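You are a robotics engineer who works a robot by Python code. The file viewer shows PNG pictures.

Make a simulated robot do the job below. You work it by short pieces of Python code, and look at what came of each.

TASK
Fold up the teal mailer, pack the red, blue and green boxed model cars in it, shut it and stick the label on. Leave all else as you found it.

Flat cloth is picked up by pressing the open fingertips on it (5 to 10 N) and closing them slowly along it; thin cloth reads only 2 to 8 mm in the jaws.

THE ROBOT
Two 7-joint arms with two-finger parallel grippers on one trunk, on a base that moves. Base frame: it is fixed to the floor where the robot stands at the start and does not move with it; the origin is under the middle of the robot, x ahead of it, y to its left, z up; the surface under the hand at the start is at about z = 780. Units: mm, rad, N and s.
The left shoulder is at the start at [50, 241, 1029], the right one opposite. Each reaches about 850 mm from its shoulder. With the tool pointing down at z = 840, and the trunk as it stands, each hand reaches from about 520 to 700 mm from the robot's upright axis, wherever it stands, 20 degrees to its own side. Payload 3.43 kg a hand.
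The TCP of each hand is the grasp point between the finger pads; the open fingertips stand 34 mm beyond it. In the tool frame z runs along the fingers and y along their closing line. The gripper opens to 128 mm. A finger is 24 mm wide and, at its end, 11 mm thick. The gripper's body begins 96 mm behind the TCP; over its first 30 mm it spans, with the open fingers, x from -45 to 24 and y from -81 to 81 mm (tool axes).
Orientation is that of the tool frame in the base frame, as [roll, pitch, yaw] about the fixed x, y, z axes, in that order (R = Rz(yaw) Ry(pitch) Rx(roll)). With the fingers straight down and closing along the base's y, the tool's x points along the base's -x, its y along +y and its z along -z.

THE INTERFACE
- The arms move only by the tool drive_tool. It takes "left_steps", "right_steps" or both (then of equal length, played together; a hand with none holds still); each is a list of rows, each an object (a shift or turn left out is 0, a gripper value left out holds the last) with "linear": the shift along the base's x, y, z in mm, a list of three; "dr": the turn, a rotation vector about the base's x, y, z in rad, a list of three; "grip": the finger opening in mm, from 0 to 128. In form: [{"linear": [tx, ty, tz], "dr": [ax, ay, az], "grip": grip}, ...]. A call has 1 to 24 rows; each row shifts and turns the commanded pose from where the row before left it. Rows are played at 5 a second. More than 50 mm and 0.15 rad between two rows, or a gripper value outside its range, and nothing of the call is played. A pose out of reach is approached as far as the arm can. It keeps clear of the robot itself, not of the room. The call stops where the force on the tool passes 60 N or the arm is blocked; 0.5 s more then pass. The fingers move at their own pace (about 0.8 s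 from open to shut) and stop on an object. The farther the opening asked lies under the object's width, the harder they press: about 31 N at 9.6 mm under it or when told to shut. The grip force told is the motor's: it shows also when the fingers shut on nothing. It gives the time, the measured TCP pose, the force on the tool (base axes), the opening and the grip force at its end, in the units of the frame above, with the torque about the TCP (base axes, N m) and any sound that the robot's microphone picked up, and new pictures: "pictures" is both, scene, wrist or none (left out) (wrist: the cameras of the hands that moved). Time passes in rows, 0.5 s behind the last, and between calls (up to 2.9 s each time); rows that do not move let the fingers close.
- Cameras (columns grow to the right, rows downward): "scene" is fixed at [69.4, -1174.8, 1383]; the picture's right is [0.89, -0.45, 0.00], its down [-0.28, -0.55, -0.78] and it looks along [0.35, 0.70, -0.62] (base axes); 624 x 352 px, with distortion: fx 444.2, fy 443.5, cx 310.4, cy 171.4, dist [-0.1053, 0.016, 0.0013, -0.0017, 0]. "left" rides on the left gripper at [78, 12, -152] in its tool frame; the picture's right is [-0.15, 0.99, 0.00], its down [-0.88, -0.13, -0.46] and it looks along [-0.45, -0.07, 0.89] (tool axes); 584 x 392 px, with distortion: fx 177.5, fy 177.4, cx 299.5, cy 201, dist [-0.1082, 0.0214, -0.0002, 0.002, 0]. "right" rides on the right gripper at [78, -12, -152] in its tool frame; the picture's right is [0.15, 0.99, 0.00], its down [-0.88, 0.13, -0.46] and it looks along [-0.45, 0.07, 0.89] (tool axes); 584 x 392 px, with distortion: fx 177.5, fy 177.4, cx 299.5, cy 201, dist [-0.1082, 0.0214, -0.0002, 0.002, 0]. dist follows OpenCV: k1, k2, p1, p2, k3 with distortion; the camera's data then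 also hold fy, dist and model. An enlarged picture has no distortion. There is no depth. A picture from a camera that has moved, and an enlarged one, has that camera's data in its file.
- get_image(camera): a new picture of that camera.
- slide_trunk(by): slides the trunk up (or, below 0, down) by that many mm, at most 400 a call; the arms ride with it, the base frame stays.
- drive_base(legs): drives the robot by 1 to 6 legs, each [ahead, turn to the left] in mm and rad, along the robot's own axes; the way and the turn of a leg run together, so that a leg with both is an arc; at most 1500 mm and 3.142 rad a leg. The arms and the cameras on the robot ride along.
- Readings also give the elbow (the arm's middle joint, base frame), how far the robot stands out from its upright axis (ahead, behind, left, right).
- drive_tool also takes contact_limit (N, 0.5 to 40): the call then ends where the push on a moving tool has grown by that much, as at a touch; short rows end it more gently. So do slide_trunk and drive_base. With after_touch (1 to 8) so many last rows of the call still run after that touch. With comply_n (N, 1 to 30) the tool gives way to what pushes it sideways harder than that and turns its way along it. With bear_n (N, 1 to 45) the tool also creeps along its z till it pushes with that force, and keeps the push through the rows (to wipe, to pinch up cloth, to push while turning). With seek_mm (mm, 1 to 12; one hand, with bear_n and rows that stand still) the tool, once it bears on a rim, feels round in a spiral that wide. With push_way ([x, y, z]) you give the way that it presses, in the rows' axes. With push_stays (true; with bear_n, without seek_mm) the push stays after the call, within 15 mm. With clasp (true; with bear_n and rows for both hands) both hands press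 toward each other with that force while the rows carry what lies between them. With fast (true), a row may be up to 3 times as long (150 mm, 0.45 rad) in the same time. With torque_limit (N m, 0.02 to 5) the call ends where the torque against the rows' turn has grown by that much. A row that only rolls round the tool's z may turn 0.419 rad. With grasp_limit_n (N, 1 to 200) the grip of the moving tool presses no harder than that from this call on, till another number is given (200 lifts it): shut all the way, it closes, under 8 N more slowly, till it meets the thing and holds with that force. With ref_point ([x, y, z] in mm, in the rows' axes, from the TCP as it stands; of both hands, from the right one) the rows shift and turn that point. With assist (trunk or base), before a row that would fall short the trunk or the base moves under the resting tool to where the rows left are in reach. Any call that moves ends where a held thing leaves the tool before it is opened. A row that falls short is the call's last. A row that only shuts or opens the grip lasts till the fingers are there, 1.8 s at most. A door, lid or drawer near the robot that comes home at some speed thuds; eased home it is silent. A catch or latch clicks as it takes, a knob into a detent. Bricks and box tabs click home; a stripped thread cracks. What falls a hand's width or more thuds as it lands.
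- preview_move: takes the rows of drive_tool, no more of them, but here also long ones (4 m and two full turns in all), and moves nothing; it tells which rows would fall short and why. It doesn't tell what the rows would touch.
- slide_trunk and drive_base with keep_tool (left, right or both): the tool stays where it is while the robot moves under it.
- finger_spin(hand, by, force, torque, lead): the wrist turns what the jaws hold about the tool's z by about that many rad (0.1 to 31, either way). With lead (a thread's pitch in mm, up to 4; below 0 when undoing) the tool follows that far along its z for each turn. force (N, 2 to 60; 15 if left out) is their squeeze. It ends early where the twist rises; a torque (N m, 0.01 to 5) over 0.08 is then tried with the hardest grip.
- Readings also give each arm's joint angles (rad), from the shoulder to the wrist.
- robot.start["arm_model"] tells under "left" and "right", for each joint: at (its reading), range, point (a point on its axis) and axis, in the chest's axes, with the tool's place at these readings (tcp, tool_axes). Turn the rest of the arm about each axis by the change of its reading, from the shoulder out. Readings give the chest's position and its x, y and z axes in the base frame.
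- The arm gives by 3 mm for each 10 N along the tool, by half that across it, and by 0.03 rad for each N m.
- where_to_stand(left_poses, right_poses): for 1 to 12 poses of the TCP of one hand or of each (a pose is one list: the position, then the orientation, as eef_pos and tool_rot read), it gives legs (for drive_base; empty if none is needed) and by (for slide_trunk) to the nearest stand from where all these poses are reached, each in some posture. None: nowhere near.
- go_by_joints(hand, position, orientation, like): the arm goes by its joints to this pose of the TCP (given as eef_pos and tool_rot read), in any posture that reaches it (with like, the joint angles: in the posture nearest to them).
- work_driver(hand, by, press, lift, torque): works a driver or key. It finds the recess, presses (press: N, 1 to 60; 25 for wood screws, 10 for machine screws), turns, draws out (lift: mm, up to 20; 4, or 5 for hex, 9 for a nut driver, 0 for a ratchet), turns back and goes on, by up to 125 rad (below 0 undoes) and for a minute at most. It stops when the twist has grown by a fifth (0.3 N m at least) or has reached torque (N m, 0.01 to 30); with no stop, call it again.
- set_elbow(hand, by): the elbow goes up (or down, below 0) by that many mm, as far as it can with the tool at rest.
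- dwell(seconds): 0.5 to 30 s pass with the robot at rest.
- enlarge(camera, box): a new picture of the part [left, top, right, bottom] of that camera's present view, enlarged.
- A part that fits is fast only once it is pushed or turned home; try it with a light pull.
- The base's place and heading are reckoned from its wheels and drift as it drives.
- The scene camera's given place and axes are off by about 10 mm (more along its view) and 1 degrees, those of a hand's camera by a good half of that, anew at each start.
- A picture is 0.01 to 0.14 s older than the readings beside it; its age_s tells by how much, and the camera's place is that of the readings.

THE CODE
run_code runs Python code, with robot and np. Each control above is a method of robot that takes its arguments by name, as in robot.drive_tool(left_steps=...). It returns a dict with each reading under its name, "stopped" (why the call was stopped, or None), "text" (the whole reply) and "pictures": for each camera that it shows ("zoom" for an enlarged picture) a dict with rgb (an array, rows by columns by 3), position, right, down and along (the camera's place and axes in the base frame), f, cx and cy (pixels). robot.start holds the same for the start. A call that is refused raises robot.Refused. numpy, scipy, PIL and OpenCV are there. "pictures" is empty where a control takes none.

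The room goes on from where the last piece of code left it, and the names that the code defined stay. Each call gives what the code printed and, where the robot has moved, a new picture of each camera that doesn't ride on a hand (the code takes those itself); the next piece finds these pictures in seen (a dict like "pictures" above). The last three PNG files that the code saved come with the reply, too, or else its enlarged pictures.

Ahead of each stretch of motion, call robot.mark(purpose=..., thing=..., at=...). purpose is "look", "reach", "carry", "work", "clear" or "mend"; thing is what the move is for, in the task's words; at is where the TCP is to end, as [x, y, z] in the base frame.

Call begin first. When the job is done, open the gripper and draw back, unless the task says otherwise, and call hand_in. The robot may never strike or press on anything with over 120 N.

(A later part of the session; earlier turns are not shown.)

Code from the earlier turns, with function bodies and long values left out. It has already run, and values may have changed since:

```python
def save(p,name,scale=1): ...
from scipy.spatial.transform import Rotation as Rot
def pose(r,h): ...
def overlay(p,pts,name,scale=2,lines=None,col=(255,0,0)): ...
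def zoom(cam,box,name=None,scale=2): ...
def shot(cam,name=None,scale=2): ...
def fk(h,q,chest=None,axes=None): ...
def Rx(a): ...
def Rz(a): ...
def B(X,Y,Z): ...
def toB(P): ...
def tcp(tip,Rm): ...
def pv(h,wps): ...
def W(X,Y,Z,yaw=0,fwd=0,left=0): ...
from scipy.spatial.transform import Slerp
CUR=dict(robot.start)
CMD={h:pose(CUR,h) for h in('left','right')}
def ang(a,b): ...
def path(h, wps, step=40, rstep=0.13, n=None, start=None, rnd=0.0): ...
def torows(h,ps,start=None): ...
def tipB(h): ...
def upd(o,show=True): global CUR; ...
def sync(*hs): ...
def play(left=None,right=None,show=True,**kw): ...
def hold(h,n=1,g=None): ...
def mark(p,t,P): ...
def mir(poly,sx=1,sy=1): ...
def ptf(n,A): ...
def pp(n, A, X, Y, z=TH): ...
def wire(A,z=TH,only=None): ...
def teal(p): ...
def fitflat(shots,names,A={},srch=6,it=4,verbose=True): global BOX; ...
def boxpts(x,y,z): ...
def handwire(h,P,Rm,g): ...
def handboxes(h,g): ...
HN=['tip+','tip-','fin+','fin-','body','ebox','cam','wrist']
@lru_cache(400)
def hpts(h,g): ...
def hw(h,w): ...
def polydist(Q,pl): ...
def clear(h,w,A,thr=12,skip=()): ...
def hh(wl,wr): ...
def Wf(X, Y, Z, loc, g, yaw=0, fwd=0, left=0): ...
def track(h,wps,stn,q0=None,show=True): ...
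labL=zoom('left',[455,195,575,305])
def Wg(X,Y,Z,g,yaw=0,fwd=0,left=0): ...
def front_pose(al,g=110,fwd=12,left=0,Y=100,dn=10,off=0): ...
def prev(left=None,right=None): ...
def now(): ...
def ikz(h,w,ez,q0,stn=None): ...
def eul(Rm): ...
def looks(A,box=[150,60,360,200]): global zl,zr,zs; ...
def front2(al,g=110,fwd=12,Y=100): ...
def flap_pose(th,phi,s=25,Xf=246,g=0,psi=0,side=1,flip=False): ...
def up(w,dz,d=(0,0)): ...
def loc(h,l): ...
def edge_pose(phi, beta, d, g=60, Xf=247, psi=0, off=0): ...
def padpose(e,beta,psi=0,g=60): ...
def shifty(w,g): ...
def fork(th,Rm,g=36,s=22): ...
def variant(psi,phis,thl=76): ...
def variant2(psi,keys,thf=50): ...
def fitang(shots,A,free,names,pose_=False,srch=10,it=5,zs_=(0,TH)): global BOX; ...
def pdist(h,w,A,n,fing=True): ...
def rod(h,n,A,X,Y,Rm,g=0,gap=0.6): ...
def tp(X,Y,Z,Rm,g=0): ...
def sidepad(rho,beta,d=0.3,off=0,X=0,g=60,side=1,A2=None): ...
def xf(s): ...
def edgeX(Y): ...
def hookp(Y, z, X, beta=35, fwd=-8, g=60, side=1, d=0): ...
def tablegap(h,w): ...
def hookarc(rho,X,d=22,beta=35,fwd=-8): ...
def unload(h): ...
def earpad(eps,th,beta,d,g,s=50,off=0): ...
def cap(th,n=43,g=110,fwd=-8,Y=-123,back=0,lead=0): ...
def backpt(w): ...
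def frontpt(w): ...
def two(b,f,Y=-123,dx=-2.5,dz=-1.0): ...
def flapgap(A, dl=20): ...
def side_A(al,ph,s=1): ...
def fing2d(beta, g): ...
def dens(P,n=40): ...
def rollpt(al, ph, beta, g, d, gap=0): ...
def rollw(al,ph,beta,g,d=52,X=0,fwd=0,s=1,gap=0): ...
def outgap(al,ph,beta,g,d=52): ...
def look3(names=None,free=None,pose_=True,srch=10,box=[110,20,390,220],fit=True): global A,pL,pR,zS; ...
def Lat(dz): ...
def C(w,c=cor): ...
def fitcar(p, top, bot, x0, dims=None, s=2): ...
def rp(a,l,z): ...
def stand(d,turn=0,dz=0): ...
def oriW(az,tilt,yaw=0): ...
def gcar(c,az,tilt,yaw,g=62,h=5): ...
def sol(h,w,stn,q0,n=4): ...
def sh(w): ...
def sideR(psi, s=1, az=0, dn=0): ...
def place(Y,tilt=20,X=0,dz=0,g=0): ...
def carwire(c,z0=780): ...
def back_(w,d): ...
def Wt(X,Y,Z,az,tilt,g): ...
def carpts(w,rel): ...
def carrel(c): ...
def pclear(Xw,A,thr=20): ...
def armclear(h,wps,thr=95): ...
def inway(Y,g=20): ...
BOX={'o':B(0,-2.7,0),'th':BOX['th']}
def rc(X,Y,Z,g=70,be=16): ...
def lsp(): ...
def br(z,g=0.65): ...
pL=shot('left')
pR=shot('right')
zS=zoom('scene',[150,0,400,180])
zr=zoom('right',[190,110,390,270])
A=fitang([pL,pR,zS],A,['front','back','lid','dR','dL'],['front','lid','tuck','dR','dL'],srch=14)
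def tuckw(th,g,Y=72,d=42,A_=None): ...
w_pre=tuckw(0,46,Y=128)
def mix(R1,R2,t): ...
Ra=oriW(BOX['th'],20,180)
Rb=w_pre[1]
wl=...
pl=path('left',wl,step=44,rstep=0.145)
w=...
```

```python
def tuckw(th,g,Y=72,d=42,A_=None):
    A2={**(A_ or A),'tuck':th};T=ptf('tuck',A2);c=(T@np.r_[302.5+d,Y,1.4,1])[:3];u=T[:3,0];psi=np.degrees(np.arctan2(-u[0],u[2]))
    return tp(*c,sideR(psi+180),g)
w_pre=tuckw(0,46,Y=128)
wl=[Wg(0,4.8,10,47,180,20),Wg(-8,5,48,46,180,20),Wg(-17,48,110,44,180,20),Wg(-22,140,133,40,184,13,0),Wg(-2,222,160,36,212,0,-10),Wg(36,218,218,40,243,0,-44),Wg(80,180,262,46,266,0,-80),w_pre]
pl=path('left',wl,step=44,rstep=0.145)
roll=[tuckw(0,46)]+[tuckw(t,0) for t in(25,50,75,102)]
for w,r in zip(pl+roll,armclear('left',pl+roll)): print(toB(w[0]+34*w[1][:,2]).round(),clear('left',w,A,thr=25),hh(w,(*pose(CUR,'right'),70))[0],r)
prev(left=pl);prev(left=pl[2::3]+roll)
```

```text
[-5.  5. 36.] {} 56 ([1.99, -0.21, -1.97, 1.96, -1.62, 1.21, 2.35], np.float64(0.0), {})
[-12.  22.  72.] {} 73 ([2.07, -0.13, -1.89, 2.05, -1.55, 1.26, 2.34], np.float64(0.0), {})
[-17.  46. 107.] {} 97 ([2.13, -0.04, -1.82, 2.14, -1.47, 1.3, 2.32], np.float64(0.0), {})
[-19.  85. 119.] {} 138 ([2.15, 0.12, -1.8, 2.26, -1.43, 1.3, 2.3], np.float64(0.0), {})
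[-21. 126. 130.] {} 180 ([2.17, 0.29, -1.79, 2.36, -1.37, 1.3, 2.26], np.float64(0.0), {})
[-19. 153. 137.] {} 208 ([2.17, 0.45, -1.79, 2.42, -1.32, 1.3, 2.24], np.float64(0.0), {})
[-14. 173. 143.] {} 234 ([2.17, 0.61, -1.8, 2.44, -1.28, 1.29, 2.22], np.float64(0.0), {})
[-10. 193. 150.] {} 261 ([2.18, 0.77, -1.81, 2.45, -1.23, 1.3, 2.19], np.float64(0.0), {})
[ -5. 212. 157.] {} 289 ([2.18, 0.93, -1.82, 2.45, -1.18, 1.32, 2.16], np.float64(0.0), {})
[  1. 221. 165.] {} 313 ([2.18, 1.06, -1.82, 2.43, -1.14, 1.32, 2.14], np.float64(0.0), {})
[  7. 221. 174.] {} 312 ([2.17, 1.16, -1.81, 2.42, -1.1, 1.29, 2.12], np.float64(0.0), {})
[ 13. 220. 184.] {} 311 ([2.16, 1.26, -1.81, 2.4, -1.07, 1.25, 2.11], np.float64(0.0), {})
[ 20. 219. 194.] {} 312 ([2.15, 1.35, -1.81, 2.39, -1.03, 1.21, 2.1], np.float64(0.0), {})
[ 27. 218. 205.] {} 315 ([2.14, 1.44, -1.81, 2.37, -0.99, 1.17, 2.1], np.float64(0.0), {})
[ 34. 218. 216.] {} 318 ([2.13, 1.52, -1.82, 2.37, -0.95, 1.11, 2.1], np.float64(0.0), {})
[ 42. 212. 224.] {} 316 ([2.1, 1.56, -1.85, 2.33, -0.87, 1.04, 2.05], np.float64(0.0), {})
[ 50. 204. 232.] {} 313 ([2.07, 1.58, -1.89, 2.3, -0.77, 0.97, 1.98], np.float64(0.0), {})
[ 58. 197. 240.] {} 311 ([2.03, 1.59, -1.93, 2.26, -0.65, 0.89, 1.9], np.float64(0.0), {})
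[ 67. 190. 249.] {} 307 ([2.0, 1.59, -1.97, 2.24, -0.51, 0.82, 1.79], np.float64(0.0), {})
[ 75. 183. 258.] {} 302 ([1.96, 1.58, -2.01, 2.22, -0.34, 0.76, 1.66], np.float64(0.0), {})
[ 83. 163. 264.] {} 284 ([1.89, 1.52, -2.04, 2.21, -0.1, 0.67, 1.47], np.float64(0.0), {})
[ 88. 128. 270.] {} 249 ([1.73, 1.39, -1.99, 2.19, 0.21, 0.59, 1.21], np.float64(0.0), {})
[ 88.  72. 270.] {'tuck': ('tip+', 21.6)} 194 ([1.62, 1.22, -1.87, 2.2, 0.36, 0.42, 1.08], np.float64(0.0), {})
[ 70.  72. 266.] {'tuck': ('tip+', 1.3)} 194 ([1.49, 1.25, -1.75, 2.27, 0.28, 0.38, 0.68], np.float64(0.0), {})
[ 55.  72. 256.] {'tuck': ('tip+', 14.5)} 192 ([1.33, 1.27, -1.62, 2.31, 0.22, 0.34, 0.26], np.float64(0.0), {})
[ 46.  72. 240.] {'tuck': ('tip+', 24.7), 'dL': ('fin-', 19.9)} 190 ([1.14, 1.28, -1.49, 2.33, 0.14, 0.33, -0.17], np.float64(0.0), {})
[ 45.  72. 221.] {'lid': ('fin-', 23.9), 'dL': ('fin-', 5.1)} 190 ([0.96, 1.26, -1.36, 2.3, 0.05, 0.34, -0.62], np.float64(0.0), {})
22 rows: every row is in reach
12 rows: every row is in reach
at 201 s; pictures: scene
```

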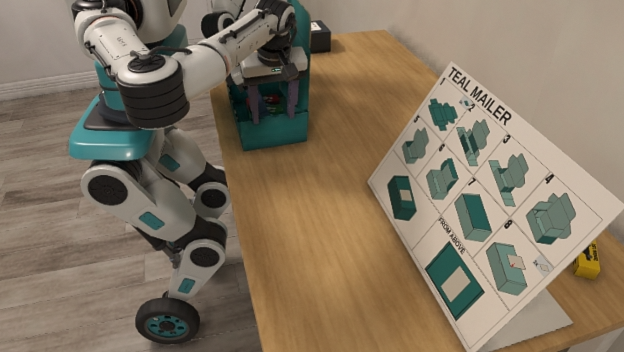

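```python
mark('reach','teal mailer: tuck flap',pl[-1][0])
o=play(left=pl)
print(CUR['left_joint angles'],CUR['left_elbow'])
pL=shot('left');pR=shot('right');zS=zoom('scene',[150,0,400,180])
A=fitang([pL,pR,zS],A,['back','lid','tuck','dL'],['front','back','lid','tuck','dL','oL'],srch=8)
overlay(br(pL),None,'l.png',2,lines=lsp()+wire(A,only=['dR','lid','dL','tuck','back','front','oL']))
overlay(zS,None,'s.png',2,lines=wire(A,only=['dR','lid','dL','tuck','back','front','oR']))
```

```text
t 206.3 stopped: None
  left tipB [ 88.2 129.6 273.1] F [-0.1, 0.5, 0.2] M [0.02, -0.03, -0.04] open 45.3 0.1 err [0.4 1.6 3.5] 0.007
  right tipB [  -4.4 -122.5   80.7] F [-4.2, -1.9, 26.7] M [0.38, 0.37, -0.07] open 70.3 0.0 err [ 0.2 -0.3  0. ] 0.002
  > left joints allow a turn about the tool's z of: [4.363, -1.92]
  > stops so far: 1, the hardest at 74 N
[1.782, 1.4, -2.035, 2.199, 0.222, 0.6, 1.199] [426.5, 412.2, 1124.2]
103 pts med 0.36 {'front': 84.5, 'back': 86.5, 'dL': 20.2, 'lid': 1.0, 'tuck': -0.5, 'dR': 74.2, 'beL': 90.0, 'feL': 90.0, 'oL': 90.0, 'iL': 90.0, 'beR': 90.0, 'feR': 90.0, 'sL': 90.0, 'oR': 90.0, 'sR': 90.0, 'iR': 90.0} {'o': array([ 394.9, -227.4,  780. ]), 'th': np.float64(-10.339272273341681)}
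at 206 s; pictures: scene, l.png, s.png
```

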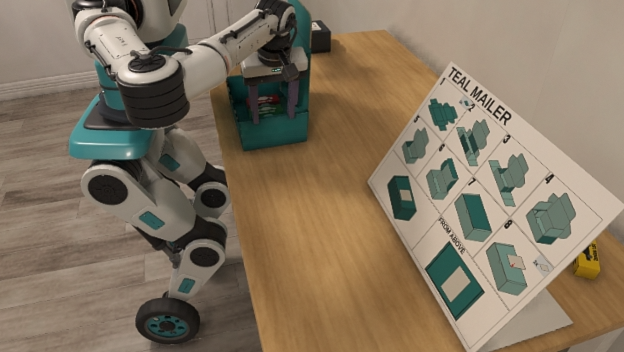

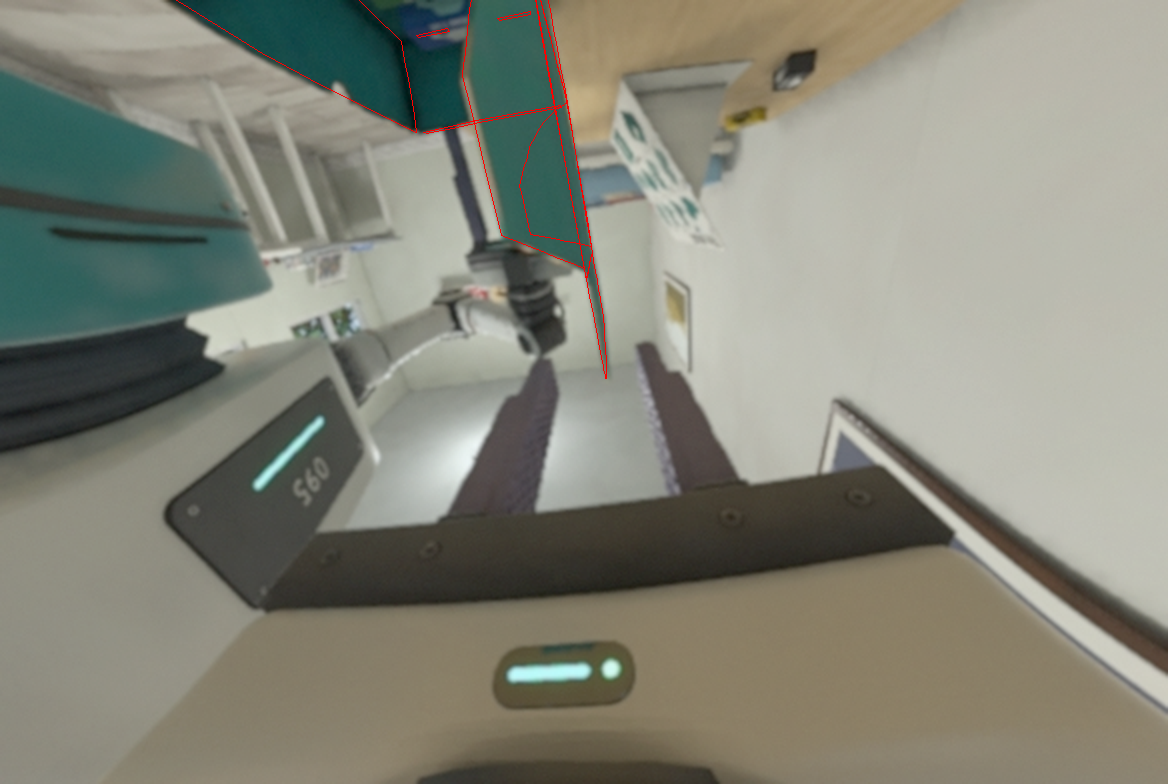

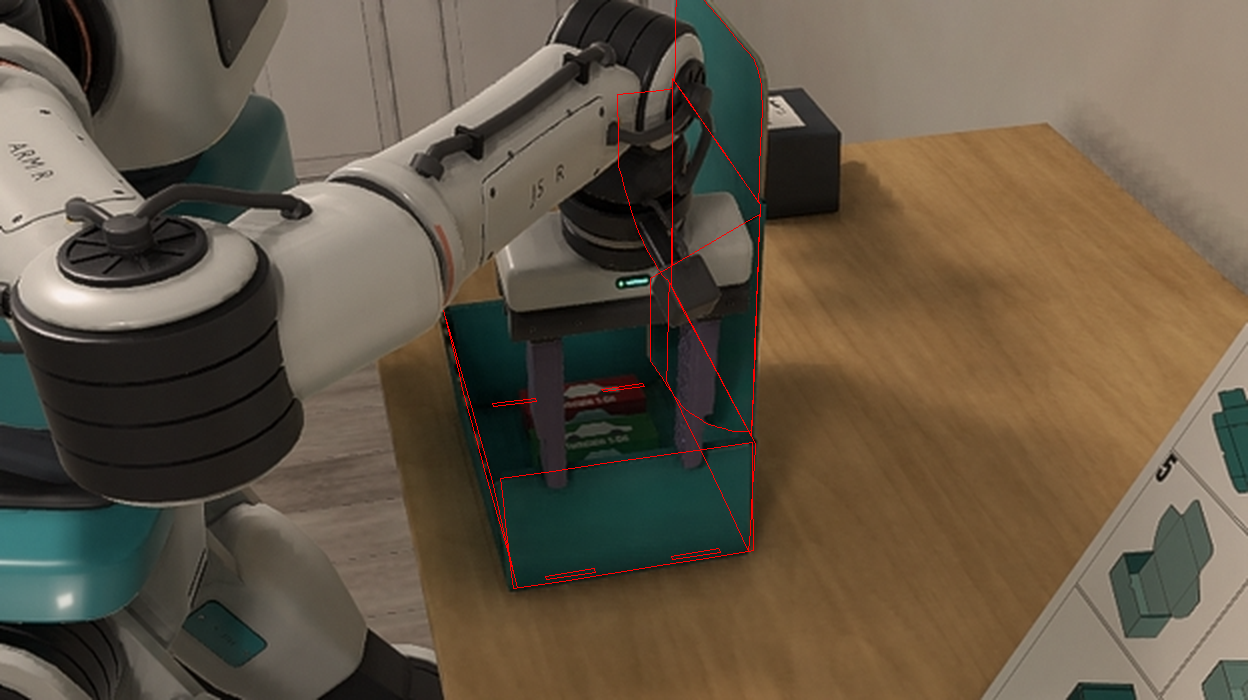

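```python
eL=pose(CUR,'left')[0]-CMD['left'][0]
def E(w): return (w[0]-eL,)+tuple(w[1:])
w0=E(tuckw(0,24,d=43))
pl=path('left',[w0],n=2)+[(w0[0],w0[1],0)]*3
pl2=[E(tuckw(t,0,d=43)) for t in np.linspace(0,100,13)[1:]]
if prev(left=pl+pl2):
    mark('reach','teal mailer: tuck flap',w0[0])
    o=play(left=pl,grasp_limit_n=14)
    assert CUR['left_opening']<5
    mark('work','teal mailer: fold the tuck flap',pl2[-1][0])
    o=play(left=pl2)
A['tuck']=100
pL=shot('left');zS=zoom('scene',[150,0,400,180])
overlay(br(pL),None,'l.png',2,lines=lsp()+wire(A,only=['dR','lid','dL','tuck','back','front','oL']))
overlay(zS,None,'s.png',2,lines=wire(A,only=['dR','lid','dL','tuck','back','front','oR']))
```

```text
17 rows: every row is in reach
t 209.6 stopped: None
  left tipB [ 89.3  72.1 269. ] F [1.0, -1.3, 0.8] M [-0.04, -0.02, 0.0] open 1.9 16.1 err [0.5 1.7 1.8] 0.006
  right tipB [  -4.4 -122.5   80.7] F [-4.2, -2.4, 26.1] M [0.41, 0.31, 0.0] open 70.3 0.1 err [ 0.3 -0.3  0. ] 0.003
  > left_mean force: [0.4, -1.29, 0.84]
  > right_mean force: [-4.71, -1.2, 26.66]
  > left joints allow a turn about the tool's z of: [5.411, -2.443]
  > stops so far: 1, the hardest at 74 N
t 212.4 stopped: None
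  left tipB [ 42.9  71.8 224.3] F [1.0, -2.4, 7.2] M [0.03, -0.09, 0.01] open 2.1 15.3 err [-1.3  1.7  5.6] 0.018
  right tipB [  -3.9 -123.1   80.8] F [-4.4, -1.5, 27.1] M [0.35, 0.37, -0.02] open 70.3 0.0 err [ 0.6 -0.9  0.1] 0.003
  > left joints allow a turn about the tool's z of: [3.491, -4.363]
  > stops so far: 1, the hardest at 74 N
at 212 s; pictures: scene, l.png, s.png
```

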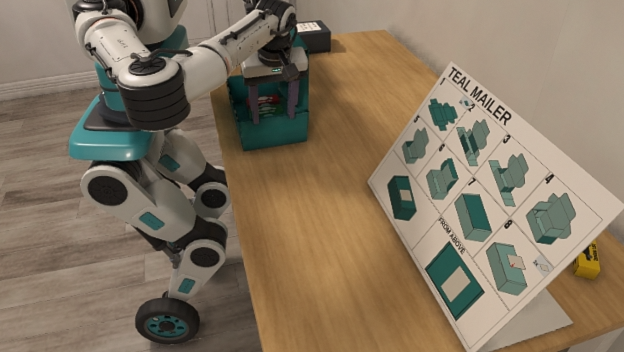

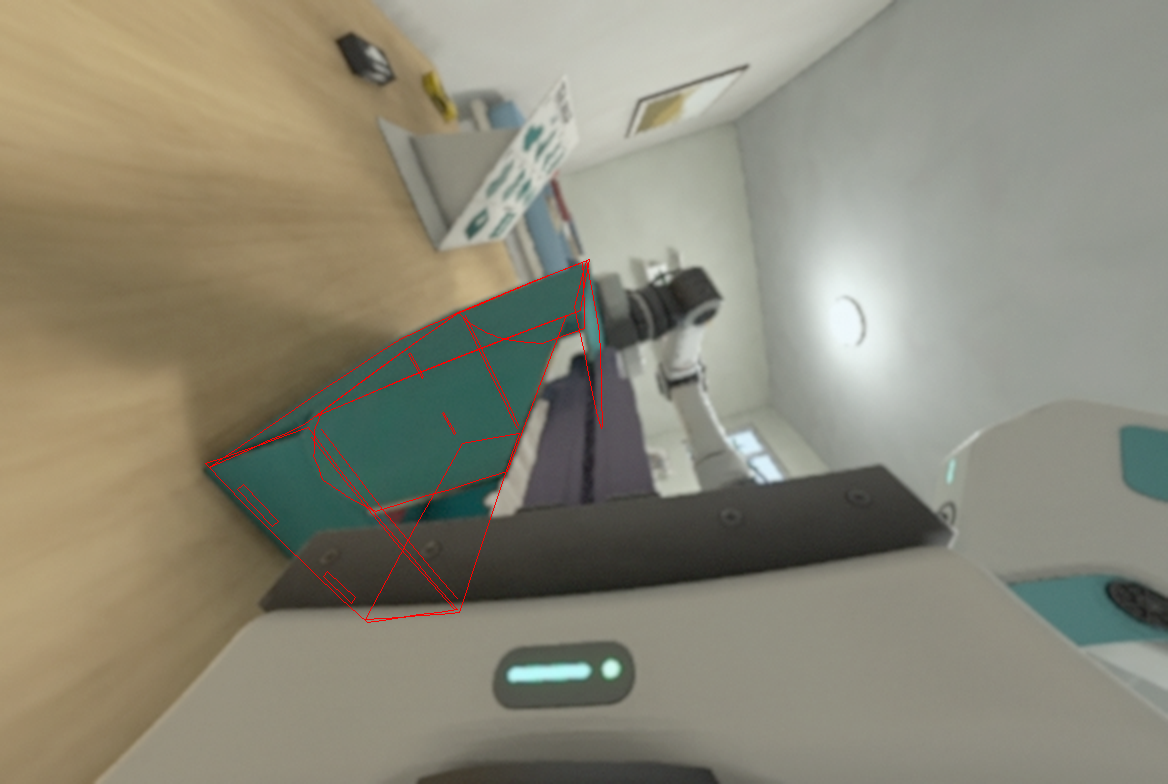

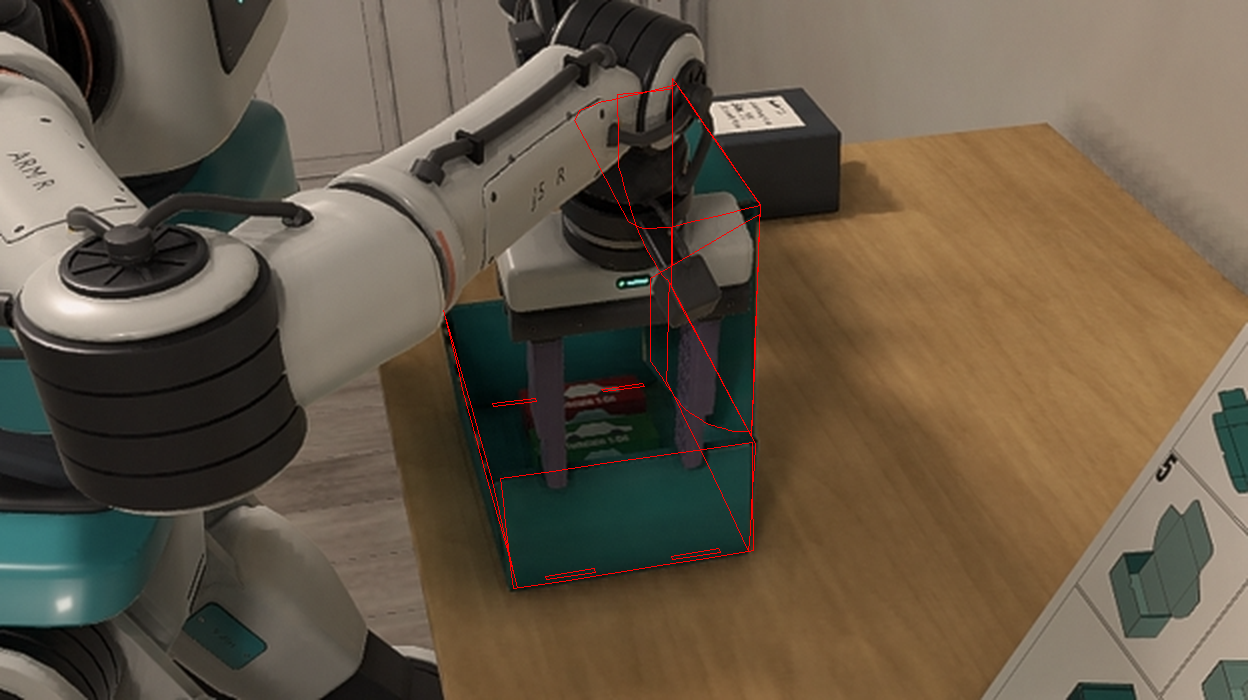

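```python
def lidA(lam,**k): return {**A,'lid':lam+90-A['back'],**k}
def lidframe(lam):
    H=np.array([76+78.8*np.cos(np.radians(A['back'])),0,1.4+78.8*np.sin(np.radians(A['back']))]);l=np.radians(lam)
    return H,np.array([-np.sin(l),0,np.cos(l)]),np.array([np.cos(l),0,np.sin(l)])
def handR(psi,az=0,dn=0): return Rz(BOX['th'])@Rx(-dn)@Rz(-BOX['th'])@sideR(psi)@Rx(az)
print('az check',toB(handR(180,17)[:,2]+BOX['o']).round(2),'dn check',toB(handR(180,0,10)[:,2]+BOX['o']).round(2))
def corners(g,side): return np.array([[x,side*(g/2+t),34] for x in(-11,11) for t in(0,10)])
def flapw(th,s,r,g=62,az=17,lam=-2.5,gap=0):
    H,sh_,m=lidframe(lam);t=np.radians(th);ey_=np.array([0,1.,0])
    n=m*np.cos(t)+ey_*np.sin(t);u=-m*np.sin(t)+ey_*np.cos(t)
    p=H+sh_*s+ey_*108.3+u*r+n*(1.4+gap);Rm=handR(180+lam,az);Rb=Rz(-BOX['th'])@Rm
    c=np.array([[0,-g/2-t_,34] for t_ in(0,10)])@Rb.T;c=c[np.argmin(c@n)]
    return B(*(p-c)),Rm,g
def lidw(lam,gam,g,az,dn,sb,Yb,gap=0):
    H,sh_,m=lidframe(lam);Rm=handR(90+lam+gam,az,dn);Rb=Rz(-BOX['th'])@Rm
    c=corners(g,1)@Rb.T;k=np.argmin(c@m);ref=np.array([0,g/2,34])@Rb.T
    p=H+sh_*sb+m*(1.4+gap+(ref-c[k])@m)+[0,Yb,0]
    return B(*(p-ref)),Rm,g
def tuckoff(th,g,Y):
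    w=tuckw(th,g,Y=Y,d=43);return (w[0]+w[1][:,1]*max(0,g-3)/2*0.8,w[1],g)
rel_=[tuckoff(92,8,72),tuckoff(84,18,72),tuckoff(76,30,78),tuckoff(68,42,105),tuckoff(60,50,140)]
beh=flapw(20,64,58,gap=14)
mid=tp(85,182,215,handR(205,9),58)
sw=[flapw(20,62,58,gap=2),flapw(35,62,57,g=66),flapw(50,66,56,g=70),flapw(64,78,55,g=72),flapw(78,92,54,g=72),flapw(90,104,54,g=66)]
for w,th in zip(rel_+[mid,beh]+sw,[20]*8+[35,50,64,78,90]): print(toB(w[0]+34*w[1][:,2]).round(),clear('left',w,lidA(-2.5,tuck=52,dL=th),thr=14))
for lam in(-2.5,10,20,30,42):
    w=lidw(lam,90,62,17,0,104,109.7-62*np.sin(np.radians(17)));A2=lidA(lam,tuck=52,dL=90,dR=84 if lam<15 else 88)
    print(lam,toB(w[0]+34*w[1][:,2]).round(),clear('left',w,A2,thr=14),clear('right',(*pose(CUR,'right'),70),A2,thr=10,skip=('oR','sR','iR','feR','beR')))
```

```text
az check [-0.3 -1.   0. ] dn check [-0.  -1.   0.2]
[ 44.  72. 230.] {'tuck': ('tip+', 5.4), 'dL': ('fin-', 9.3)}
[ 46.  72. 240.] {'tuck': ('tip+', 0.0), 'dL': ('fin-', 13.4)}
[ 49.  78. 250.] {'tuck': ('tip+', 0.0)}
[ 55. 105. 260.] {'tuck': ('tip-', 12.3)}
[ 61. 140. 267.] {}
[ 85. 182. 215.] {'dL': ('tip-', 11.1)}
[117. 156. 143.] {'dL': ('tip-', 13.2)}
[106. 152. 141.] {'dL': ('tip-', 1.2)}
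[ 93. 143. 142.] {'dL': ('tip-', 0.0)}
[ 85. 132. 146.] {'dL': ('tip-', 0.0)}
[ 79. 120. 158.] {'dL': ('tip-', 0.0)}
[ 67. 110. 173.] {'dL': ('tip-', 0.0)}
[ 63. 100. 185.] {'lid': ('tip+', 7.7), 'dL': ('tip-', 0.0)}
-2.5 [ 57. 101. 185.] {'lid': ('tip+', 0.0), 'dL': ('tip-', 0.0)} {'dR': ('tip-', 3.5)}
10 [ 35. 101. 178.] {'lid': ('tip+', 0.0), 'dL': ('tip-', 0.0)} {'dR': ('tip-', 0.7)}
20 [ 19. 101. 168.] {'lid': ('tip+', 0.0), 'dL': ('tip-', 0.0)} {'lid': ('ebox', 9.7), 'dR': ('tip-', 0.8)}
30 [  4. 101. 156.] {'lid': ('tip+', 0.0), 'dL': ('tip-', 0.0)} {'dR': ('tip-', 0.4)}
42 [-10. 101. 138.] {'lid': ('tip+', 0.0), 'dL': ('tip-', 0.0)} {'dR': ('tip-', 0.7)}
at 212 s; pictures: none, as the robot has not moved
```

```python
def handR(psi,az=0,dn=0): return Rz(BOX['th'])@Rx(dn)@Rz(-BOX['th'])@sideR(psi)@Rx(az)
eL=np.array([0.3,1.7,2.5])
pl=[E(w) for w in rel_];pl+=path('left',[E(mid),E(beh)],start=pl[-1],step=30,rstep=0.145)
for w in pl[4:]: print(toB(w[0]+34*w[1][:,2]).round(),clear('left',w,lidA(-2.5,tuck=52),thr=14))
if prev(left=pl+[E(w) for w in sw]):
    mark('reach','teal mailer: left dust flap',pl[-1][0])
    o=play(left=pl)
A['tuck']=52
pL=shot('left');pR=shot('right');zS=zoom('scene',[150,0,400,180])
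A=fitang([pL,pR,zS],A,['back','lid','tuck','dL'],['front','back','lid','tuck','dL','oL'],srch=10)
overlay(br(pL),None,'l.png',2,lines=lsp()+wire(A,only=['dR','lid','dL','tuck','back','front','oL']))
overlay(zS,None,'s.png',2,lines=wire(A,only=['dR','lid','dL','tuck','back','front','oR']))
```

```text
[ 61. 138. 264.] {}
[ 67. 148. 252.] {}
[ 72. 158. 240.] {'dL': ('tip-', 10.0)}
[ 78. 167. 228.] {'dL': ('tip-', 1.9)}
[ 83. 177. 216.] {'dL': ('tip-', 5.9)}
[ 91. 175. 199.] {'dL': ('tip-', 5.5)}
[100. 168. 179.] {'dL': ('tip-', 1.5)}
[108. 161. 159.] {'dL': ('tip-', 4.5)}
[117. 154. 140.] {'dL': ('tip-', 13.0)}
19 rows: every row is in reach
t 215.6 stopped: None
  left tipB [117.8 156.2 142.2] F [0.2, -0.3, 0.2] M [0.04, -0.03, -0.03] open 61.6 0.1 err [0.7 1.8 2.1] 0.008
  right tipB [  -3.9 -122.8   80.8] F [-5.0, -2.6, 26.4] M [0.35, 0.34, -0.01] open 70.4 0.0 err [ 0.7 -0.7  0.1] 0.003
  > left joints allow a turn about the tool's z of: [4.887, -2.269]
  > stops so far: 1, the hardest at 74 N
85 pts med 0.5 {'front': 84.5, 'back': 83.8, 'dL': 20.2, 'lid': 7.0, 'tuck': 68.3, 'dR': 74.2, 'beL': 90.0, 'feL': 90.0, 'oL': 90.0, 'iL': 90.0, 'beR': 90.0, 'feR': 90.0, 'sL': 90.0, 'oR': 90.0, 'sR': 90.0, 'iR': 90.0} {'o': array([ 394.9, -227.4,  780. ]), 'th': np.float64(-10.339272273341681)}
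at 216 s; pictures: scene, l.png, s.png
```

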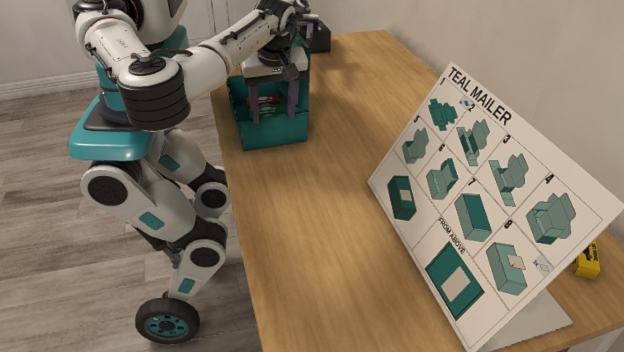

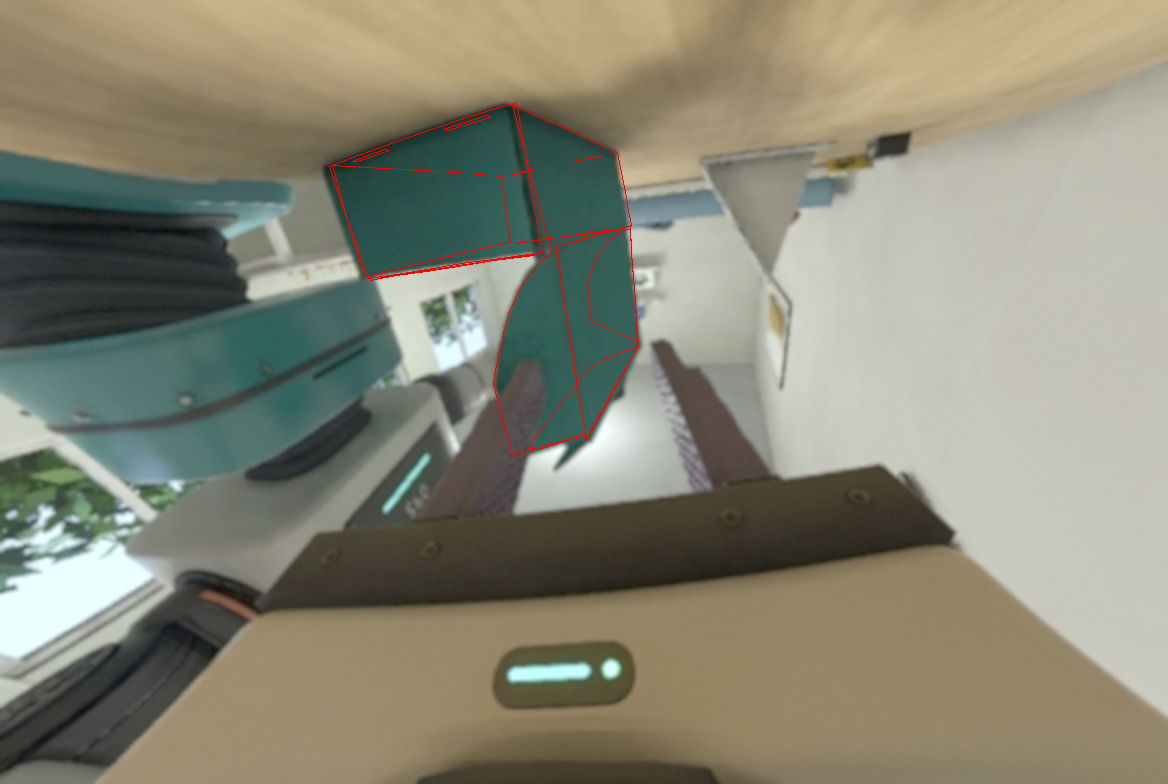

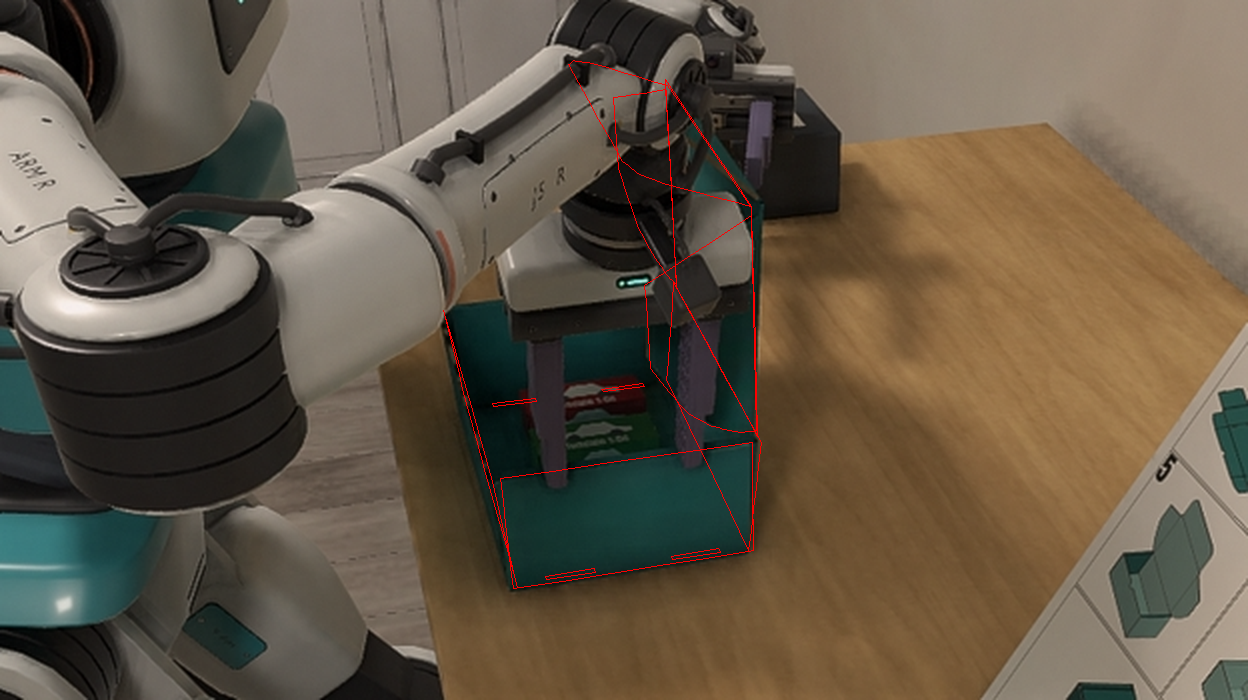

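```python
A.update(back=86.5,lid=1.0,tuck=50)
pts=fk('left',np.array(CUR['left_joint angles']),*now())[2];print(pts.round(),CUR['left_elbow'])
X,ids=hw('left',(*pose(CUR,'left'),62))
for k in set(ids): 
    m=ids==k;print(HN[k],X[m].min(0).round(),X[m].max(0).round())
zs=zoom('scene',[280,0,360,60],'s.png',2)
zl=zoom('left',[230,140,350,250]);overlay(br(zl),None,'l.png',2,lines=wire(A,only=['lid','dL','tuck']))
save(labL,'lab.png',1)
```

```text
[[ 223.  101. 1113.]
 [ 247.  160. 1113.]
 [ 318.  219. 1103.]
 [ 495.  343. 1069.]
 [ 559.  287. 1020.]
 [ 663.  143.  919.]
 [ 637.   95.  920.]] [494.8, 343.1, 1072.0]
tip+ [ 566. -114.  908.] [597. -70. 933.]
tip- [501. -81. 911.] [532. -36. 936.]
fin+ [586. -78. 905.] [642.   6. 934.]
fin- [516. -42. 908.] [572.  43. 937.]
body [538. -10. 893.] [682.  96. 947.]
ebox [566.   6. 942.] [663.  91. 967.]
cam [611.  49. 815.] [666. 105. 890.]
wrist [586.  46. 877.] [716. 198. 959.]
at 216 s; pictures: s.png, l.png, lab.png
```

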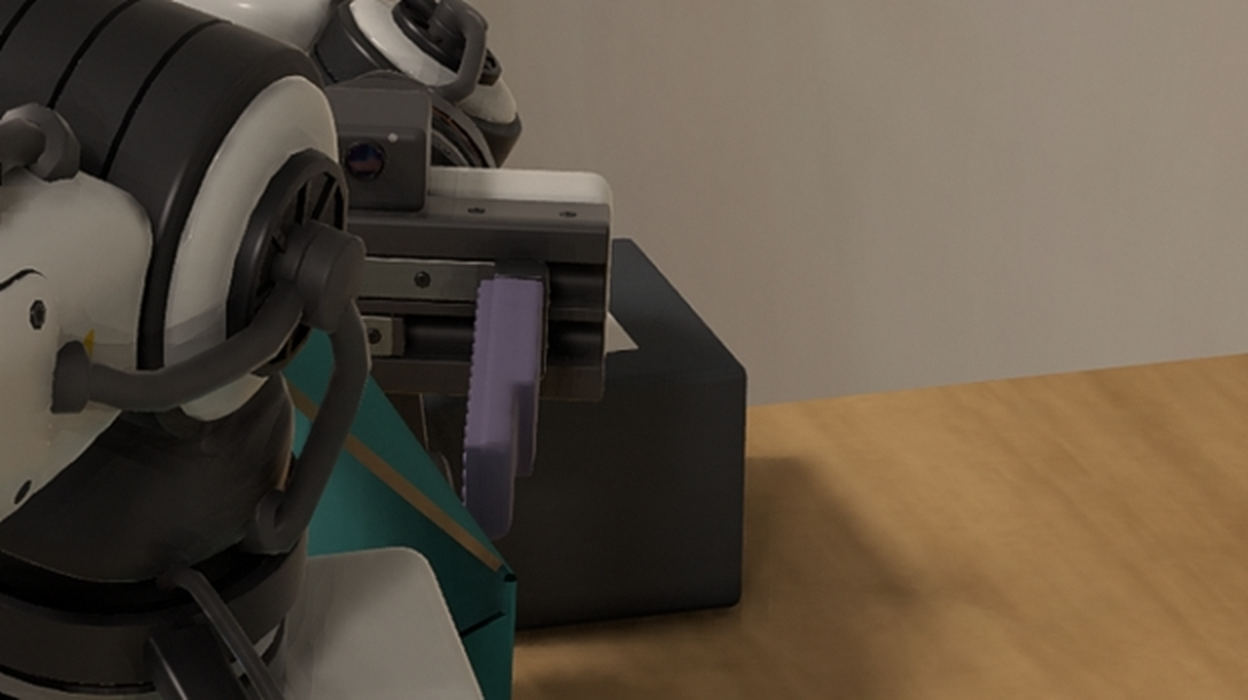

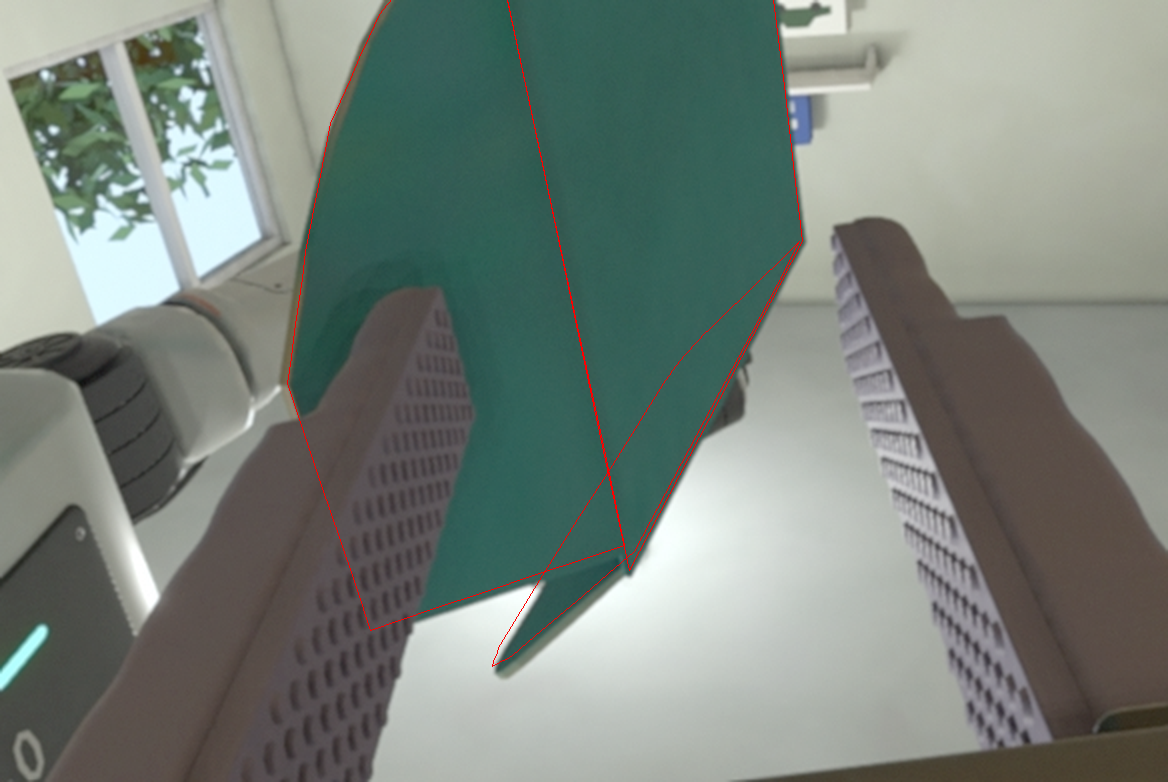

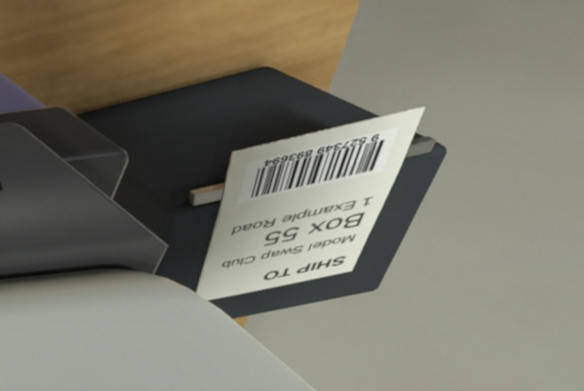

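```python
def flapw(th,s,r,g=62,az=17,lam=-2.5,gap=0,dn=0):
    H,sh_,m=lidframe(lam);t=np.radians(th);ey_=np.array([0,1.,0])
    n=m*np.cos(t)+ey_*np.sin(t);u=-m*np.sin(t)+ey_*np.cos(t)
    p=H+sh_*s+ey_*108.3+u*r+n*(1.4+gap);Rm=handR(180+lam,az,dn);Rb=Rz(-BOX['th'])@Rm
    c=np.array([[0,-g/2-t_,34] for t_ in(0,10)])@Rb.T;c=c[np.argmin(c@n)]
    return B(*(p-c)),Rm,g
eL=pose(CUR,'left')[0]-CMD['left'][0]
sw=[flapw(20,63,58,gap=2,dn=3),flapw(35,62,57,g=66,dn=4),flapw(50,66,56,g=70,dn=4),flapw(64,78,55,g=73,dn=3),flapw(78,92,54,g=73,dn=2),flapw(91,104,54,g=68,lam=0,dn=0)]
Yb=109.0-62*np.sin(np.radians(17))
sw+=[lidw(5,90,62,17,0,104,Yb),lidw(11,90,62,17,0,104,Yb)]
pl=path('left',[E(w) for w in sw],step=15)
if prev(left=pl):
    mark('work','teal mailer: fold the left dust flap in',pl[-1][0])
    o=play(left=pl)
A=lidA(11,dL=90,dR=80)
pL=shot('left');pR=shot('right');zS=zoom('scene',[150,0,400,180])
zl=zoom('left',[190,40,390,240]);overlay(br(zl),None,'l.png',2,lines=lsp()+wire(A,only=['lid','dL','tuck','back']))
zr=zoom('right',[190,110,390,270]);overlay(br(zr),None,'r.png',2,lines=lsp()+wire(A,only=['dR']))
overlay(zS,None,'s.png',2,lines=wire(A,only=['dR','lid','dL','tuck','back','front','oR']))
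```

```text
9 rows: every row is in reach
t 218.1 stopped: None
  left tipB [ 33.2 101.1 177.8] F [1.5, -0.7, -0.4] M [0.04, 0.03, 0.07] open 62.7 2.2 err [0.6 3.  3.1] 0.012
  right tipB [  -3.7 -122.9   80.7] F [-2.5, -2.2, 26.8] M [0.34, 0.39, 0.21] open 70.3 0.1 err [ 1.  -0.8  0. ] 0.012
  > left joints allow a turn about the tool's z of: [4.887, -2.443]
  > stops so far: 1, the hardest at 74 N
at 218 s; pictures: scene, l.png, r.png, s.png
```

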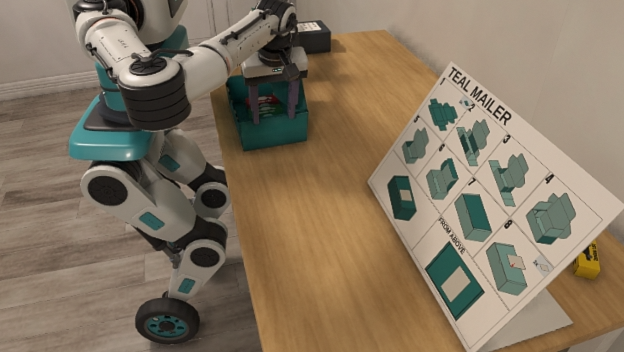

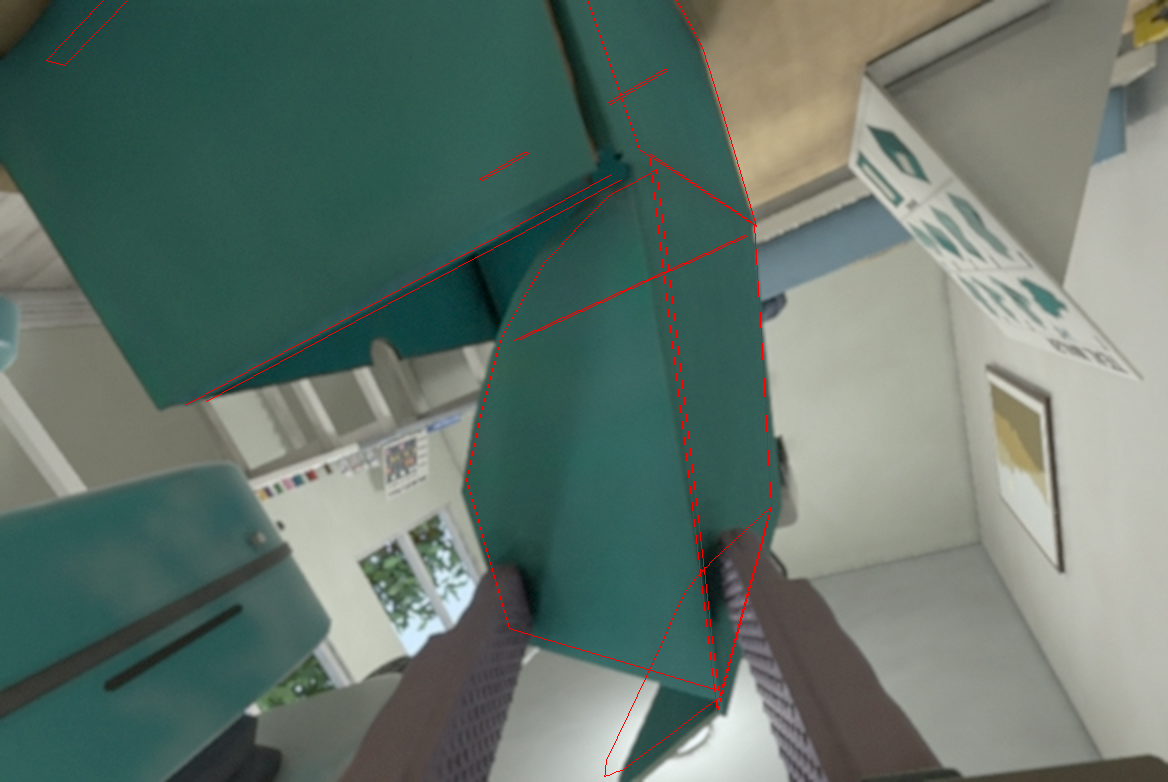

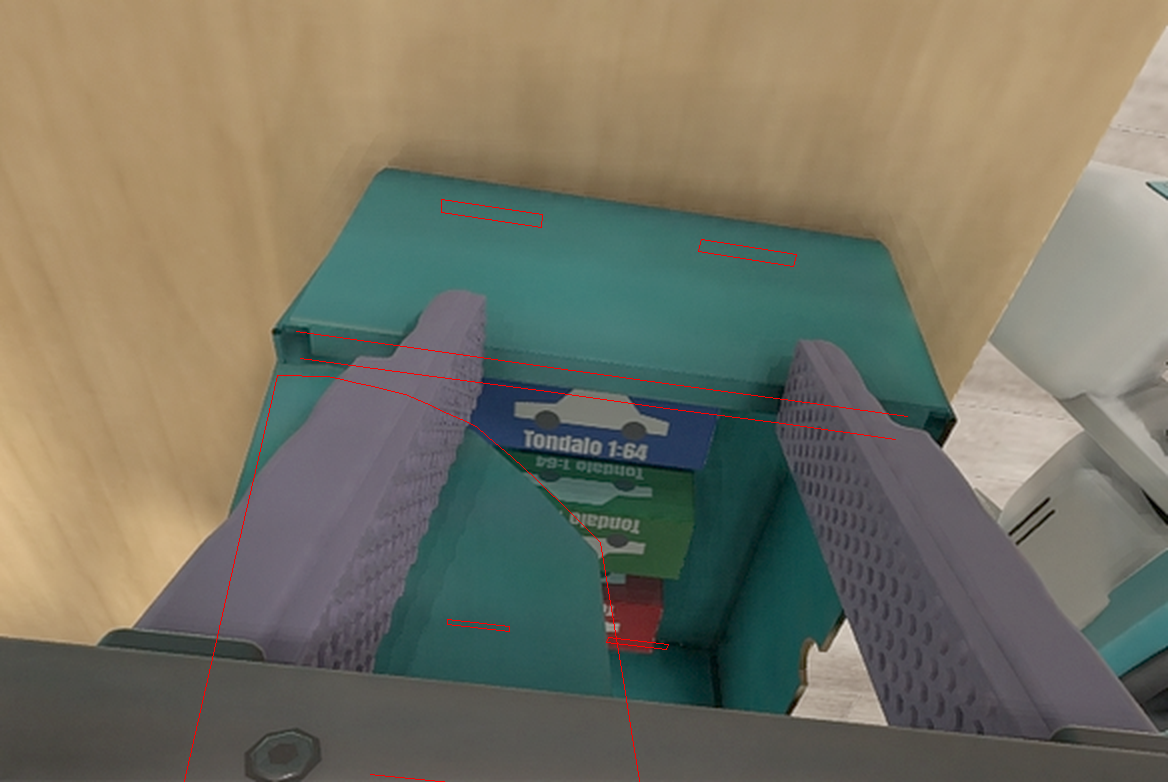

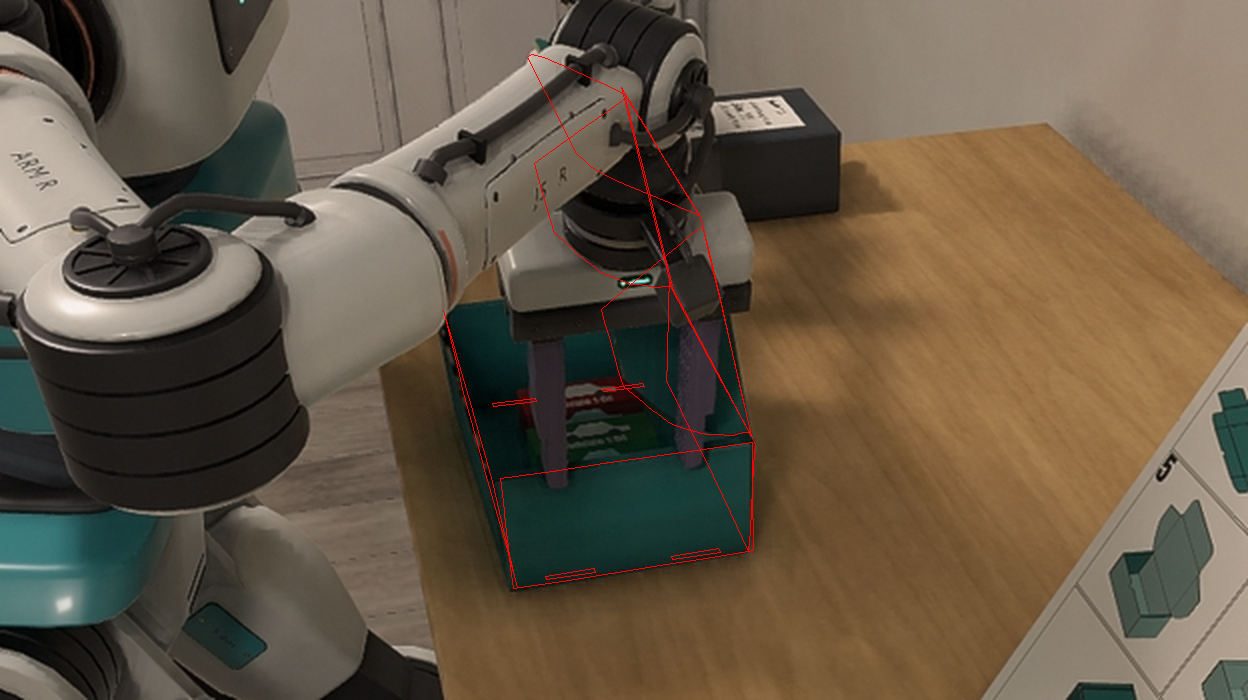

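```python
eL=pose(CUR,'left')[0]-CMD['left'][0]
A['back']=88.5
Yb=108.8-57*np.sin(np.radians(17))
pl=[E(lidw(l,90,57,17,0,103,Yb)) for l in(17,23,29,35,42)]
if prev(left=pl):
    mark('work','teal mailer: lid down, dust flaps into the tray',pl[-1][0])
    o=play(left=pl,contact_limit=10)
A=lidA(42,dL=90,dR=87)
pL=shot('left');pR=shot('right');zS=zoom('scene',[150,0,400,180])
zl=zoom('left',[170,40,410,260]);overlay(br(zl),None,'l.png',2,lines=lsp()+wire(A,only=['lid','dL','tuck','back']))
zr=zoom('right',[190,110,390,270]);overlay(br(zr),None,'r.png',2,lines=lsp()+wire(A,only=['dR']))
overlay(zS,None,'s.png',2,lines=wire(A,only=['dR','lid','dL','tuck','back','front','oR']))
```

```text
5 rows: every row is in reach
t 220.8 stopped: None
  left tipB [-10.4 101.5 141.8] F [0.9, 0.8, 1.9] M [0.0, 0.04, 0.05] open 57.2 1.2 err [0.4 4.2 5.1] 0.01
  right tipB [  -3.7 -123.1   80.7] F [-2.1, -2.0, 25.4] M [0.3, 0.45, -0.01] open 70.5 0.2 err [ 1. -1.  0.] 0.008
  > left joints allow a turn about the tool's z of: [4.363, -2.967]
  > stops so far: 1, the hardest at 74 N
at 221 s; pictures: scene, l.png, r.png, s.png
```

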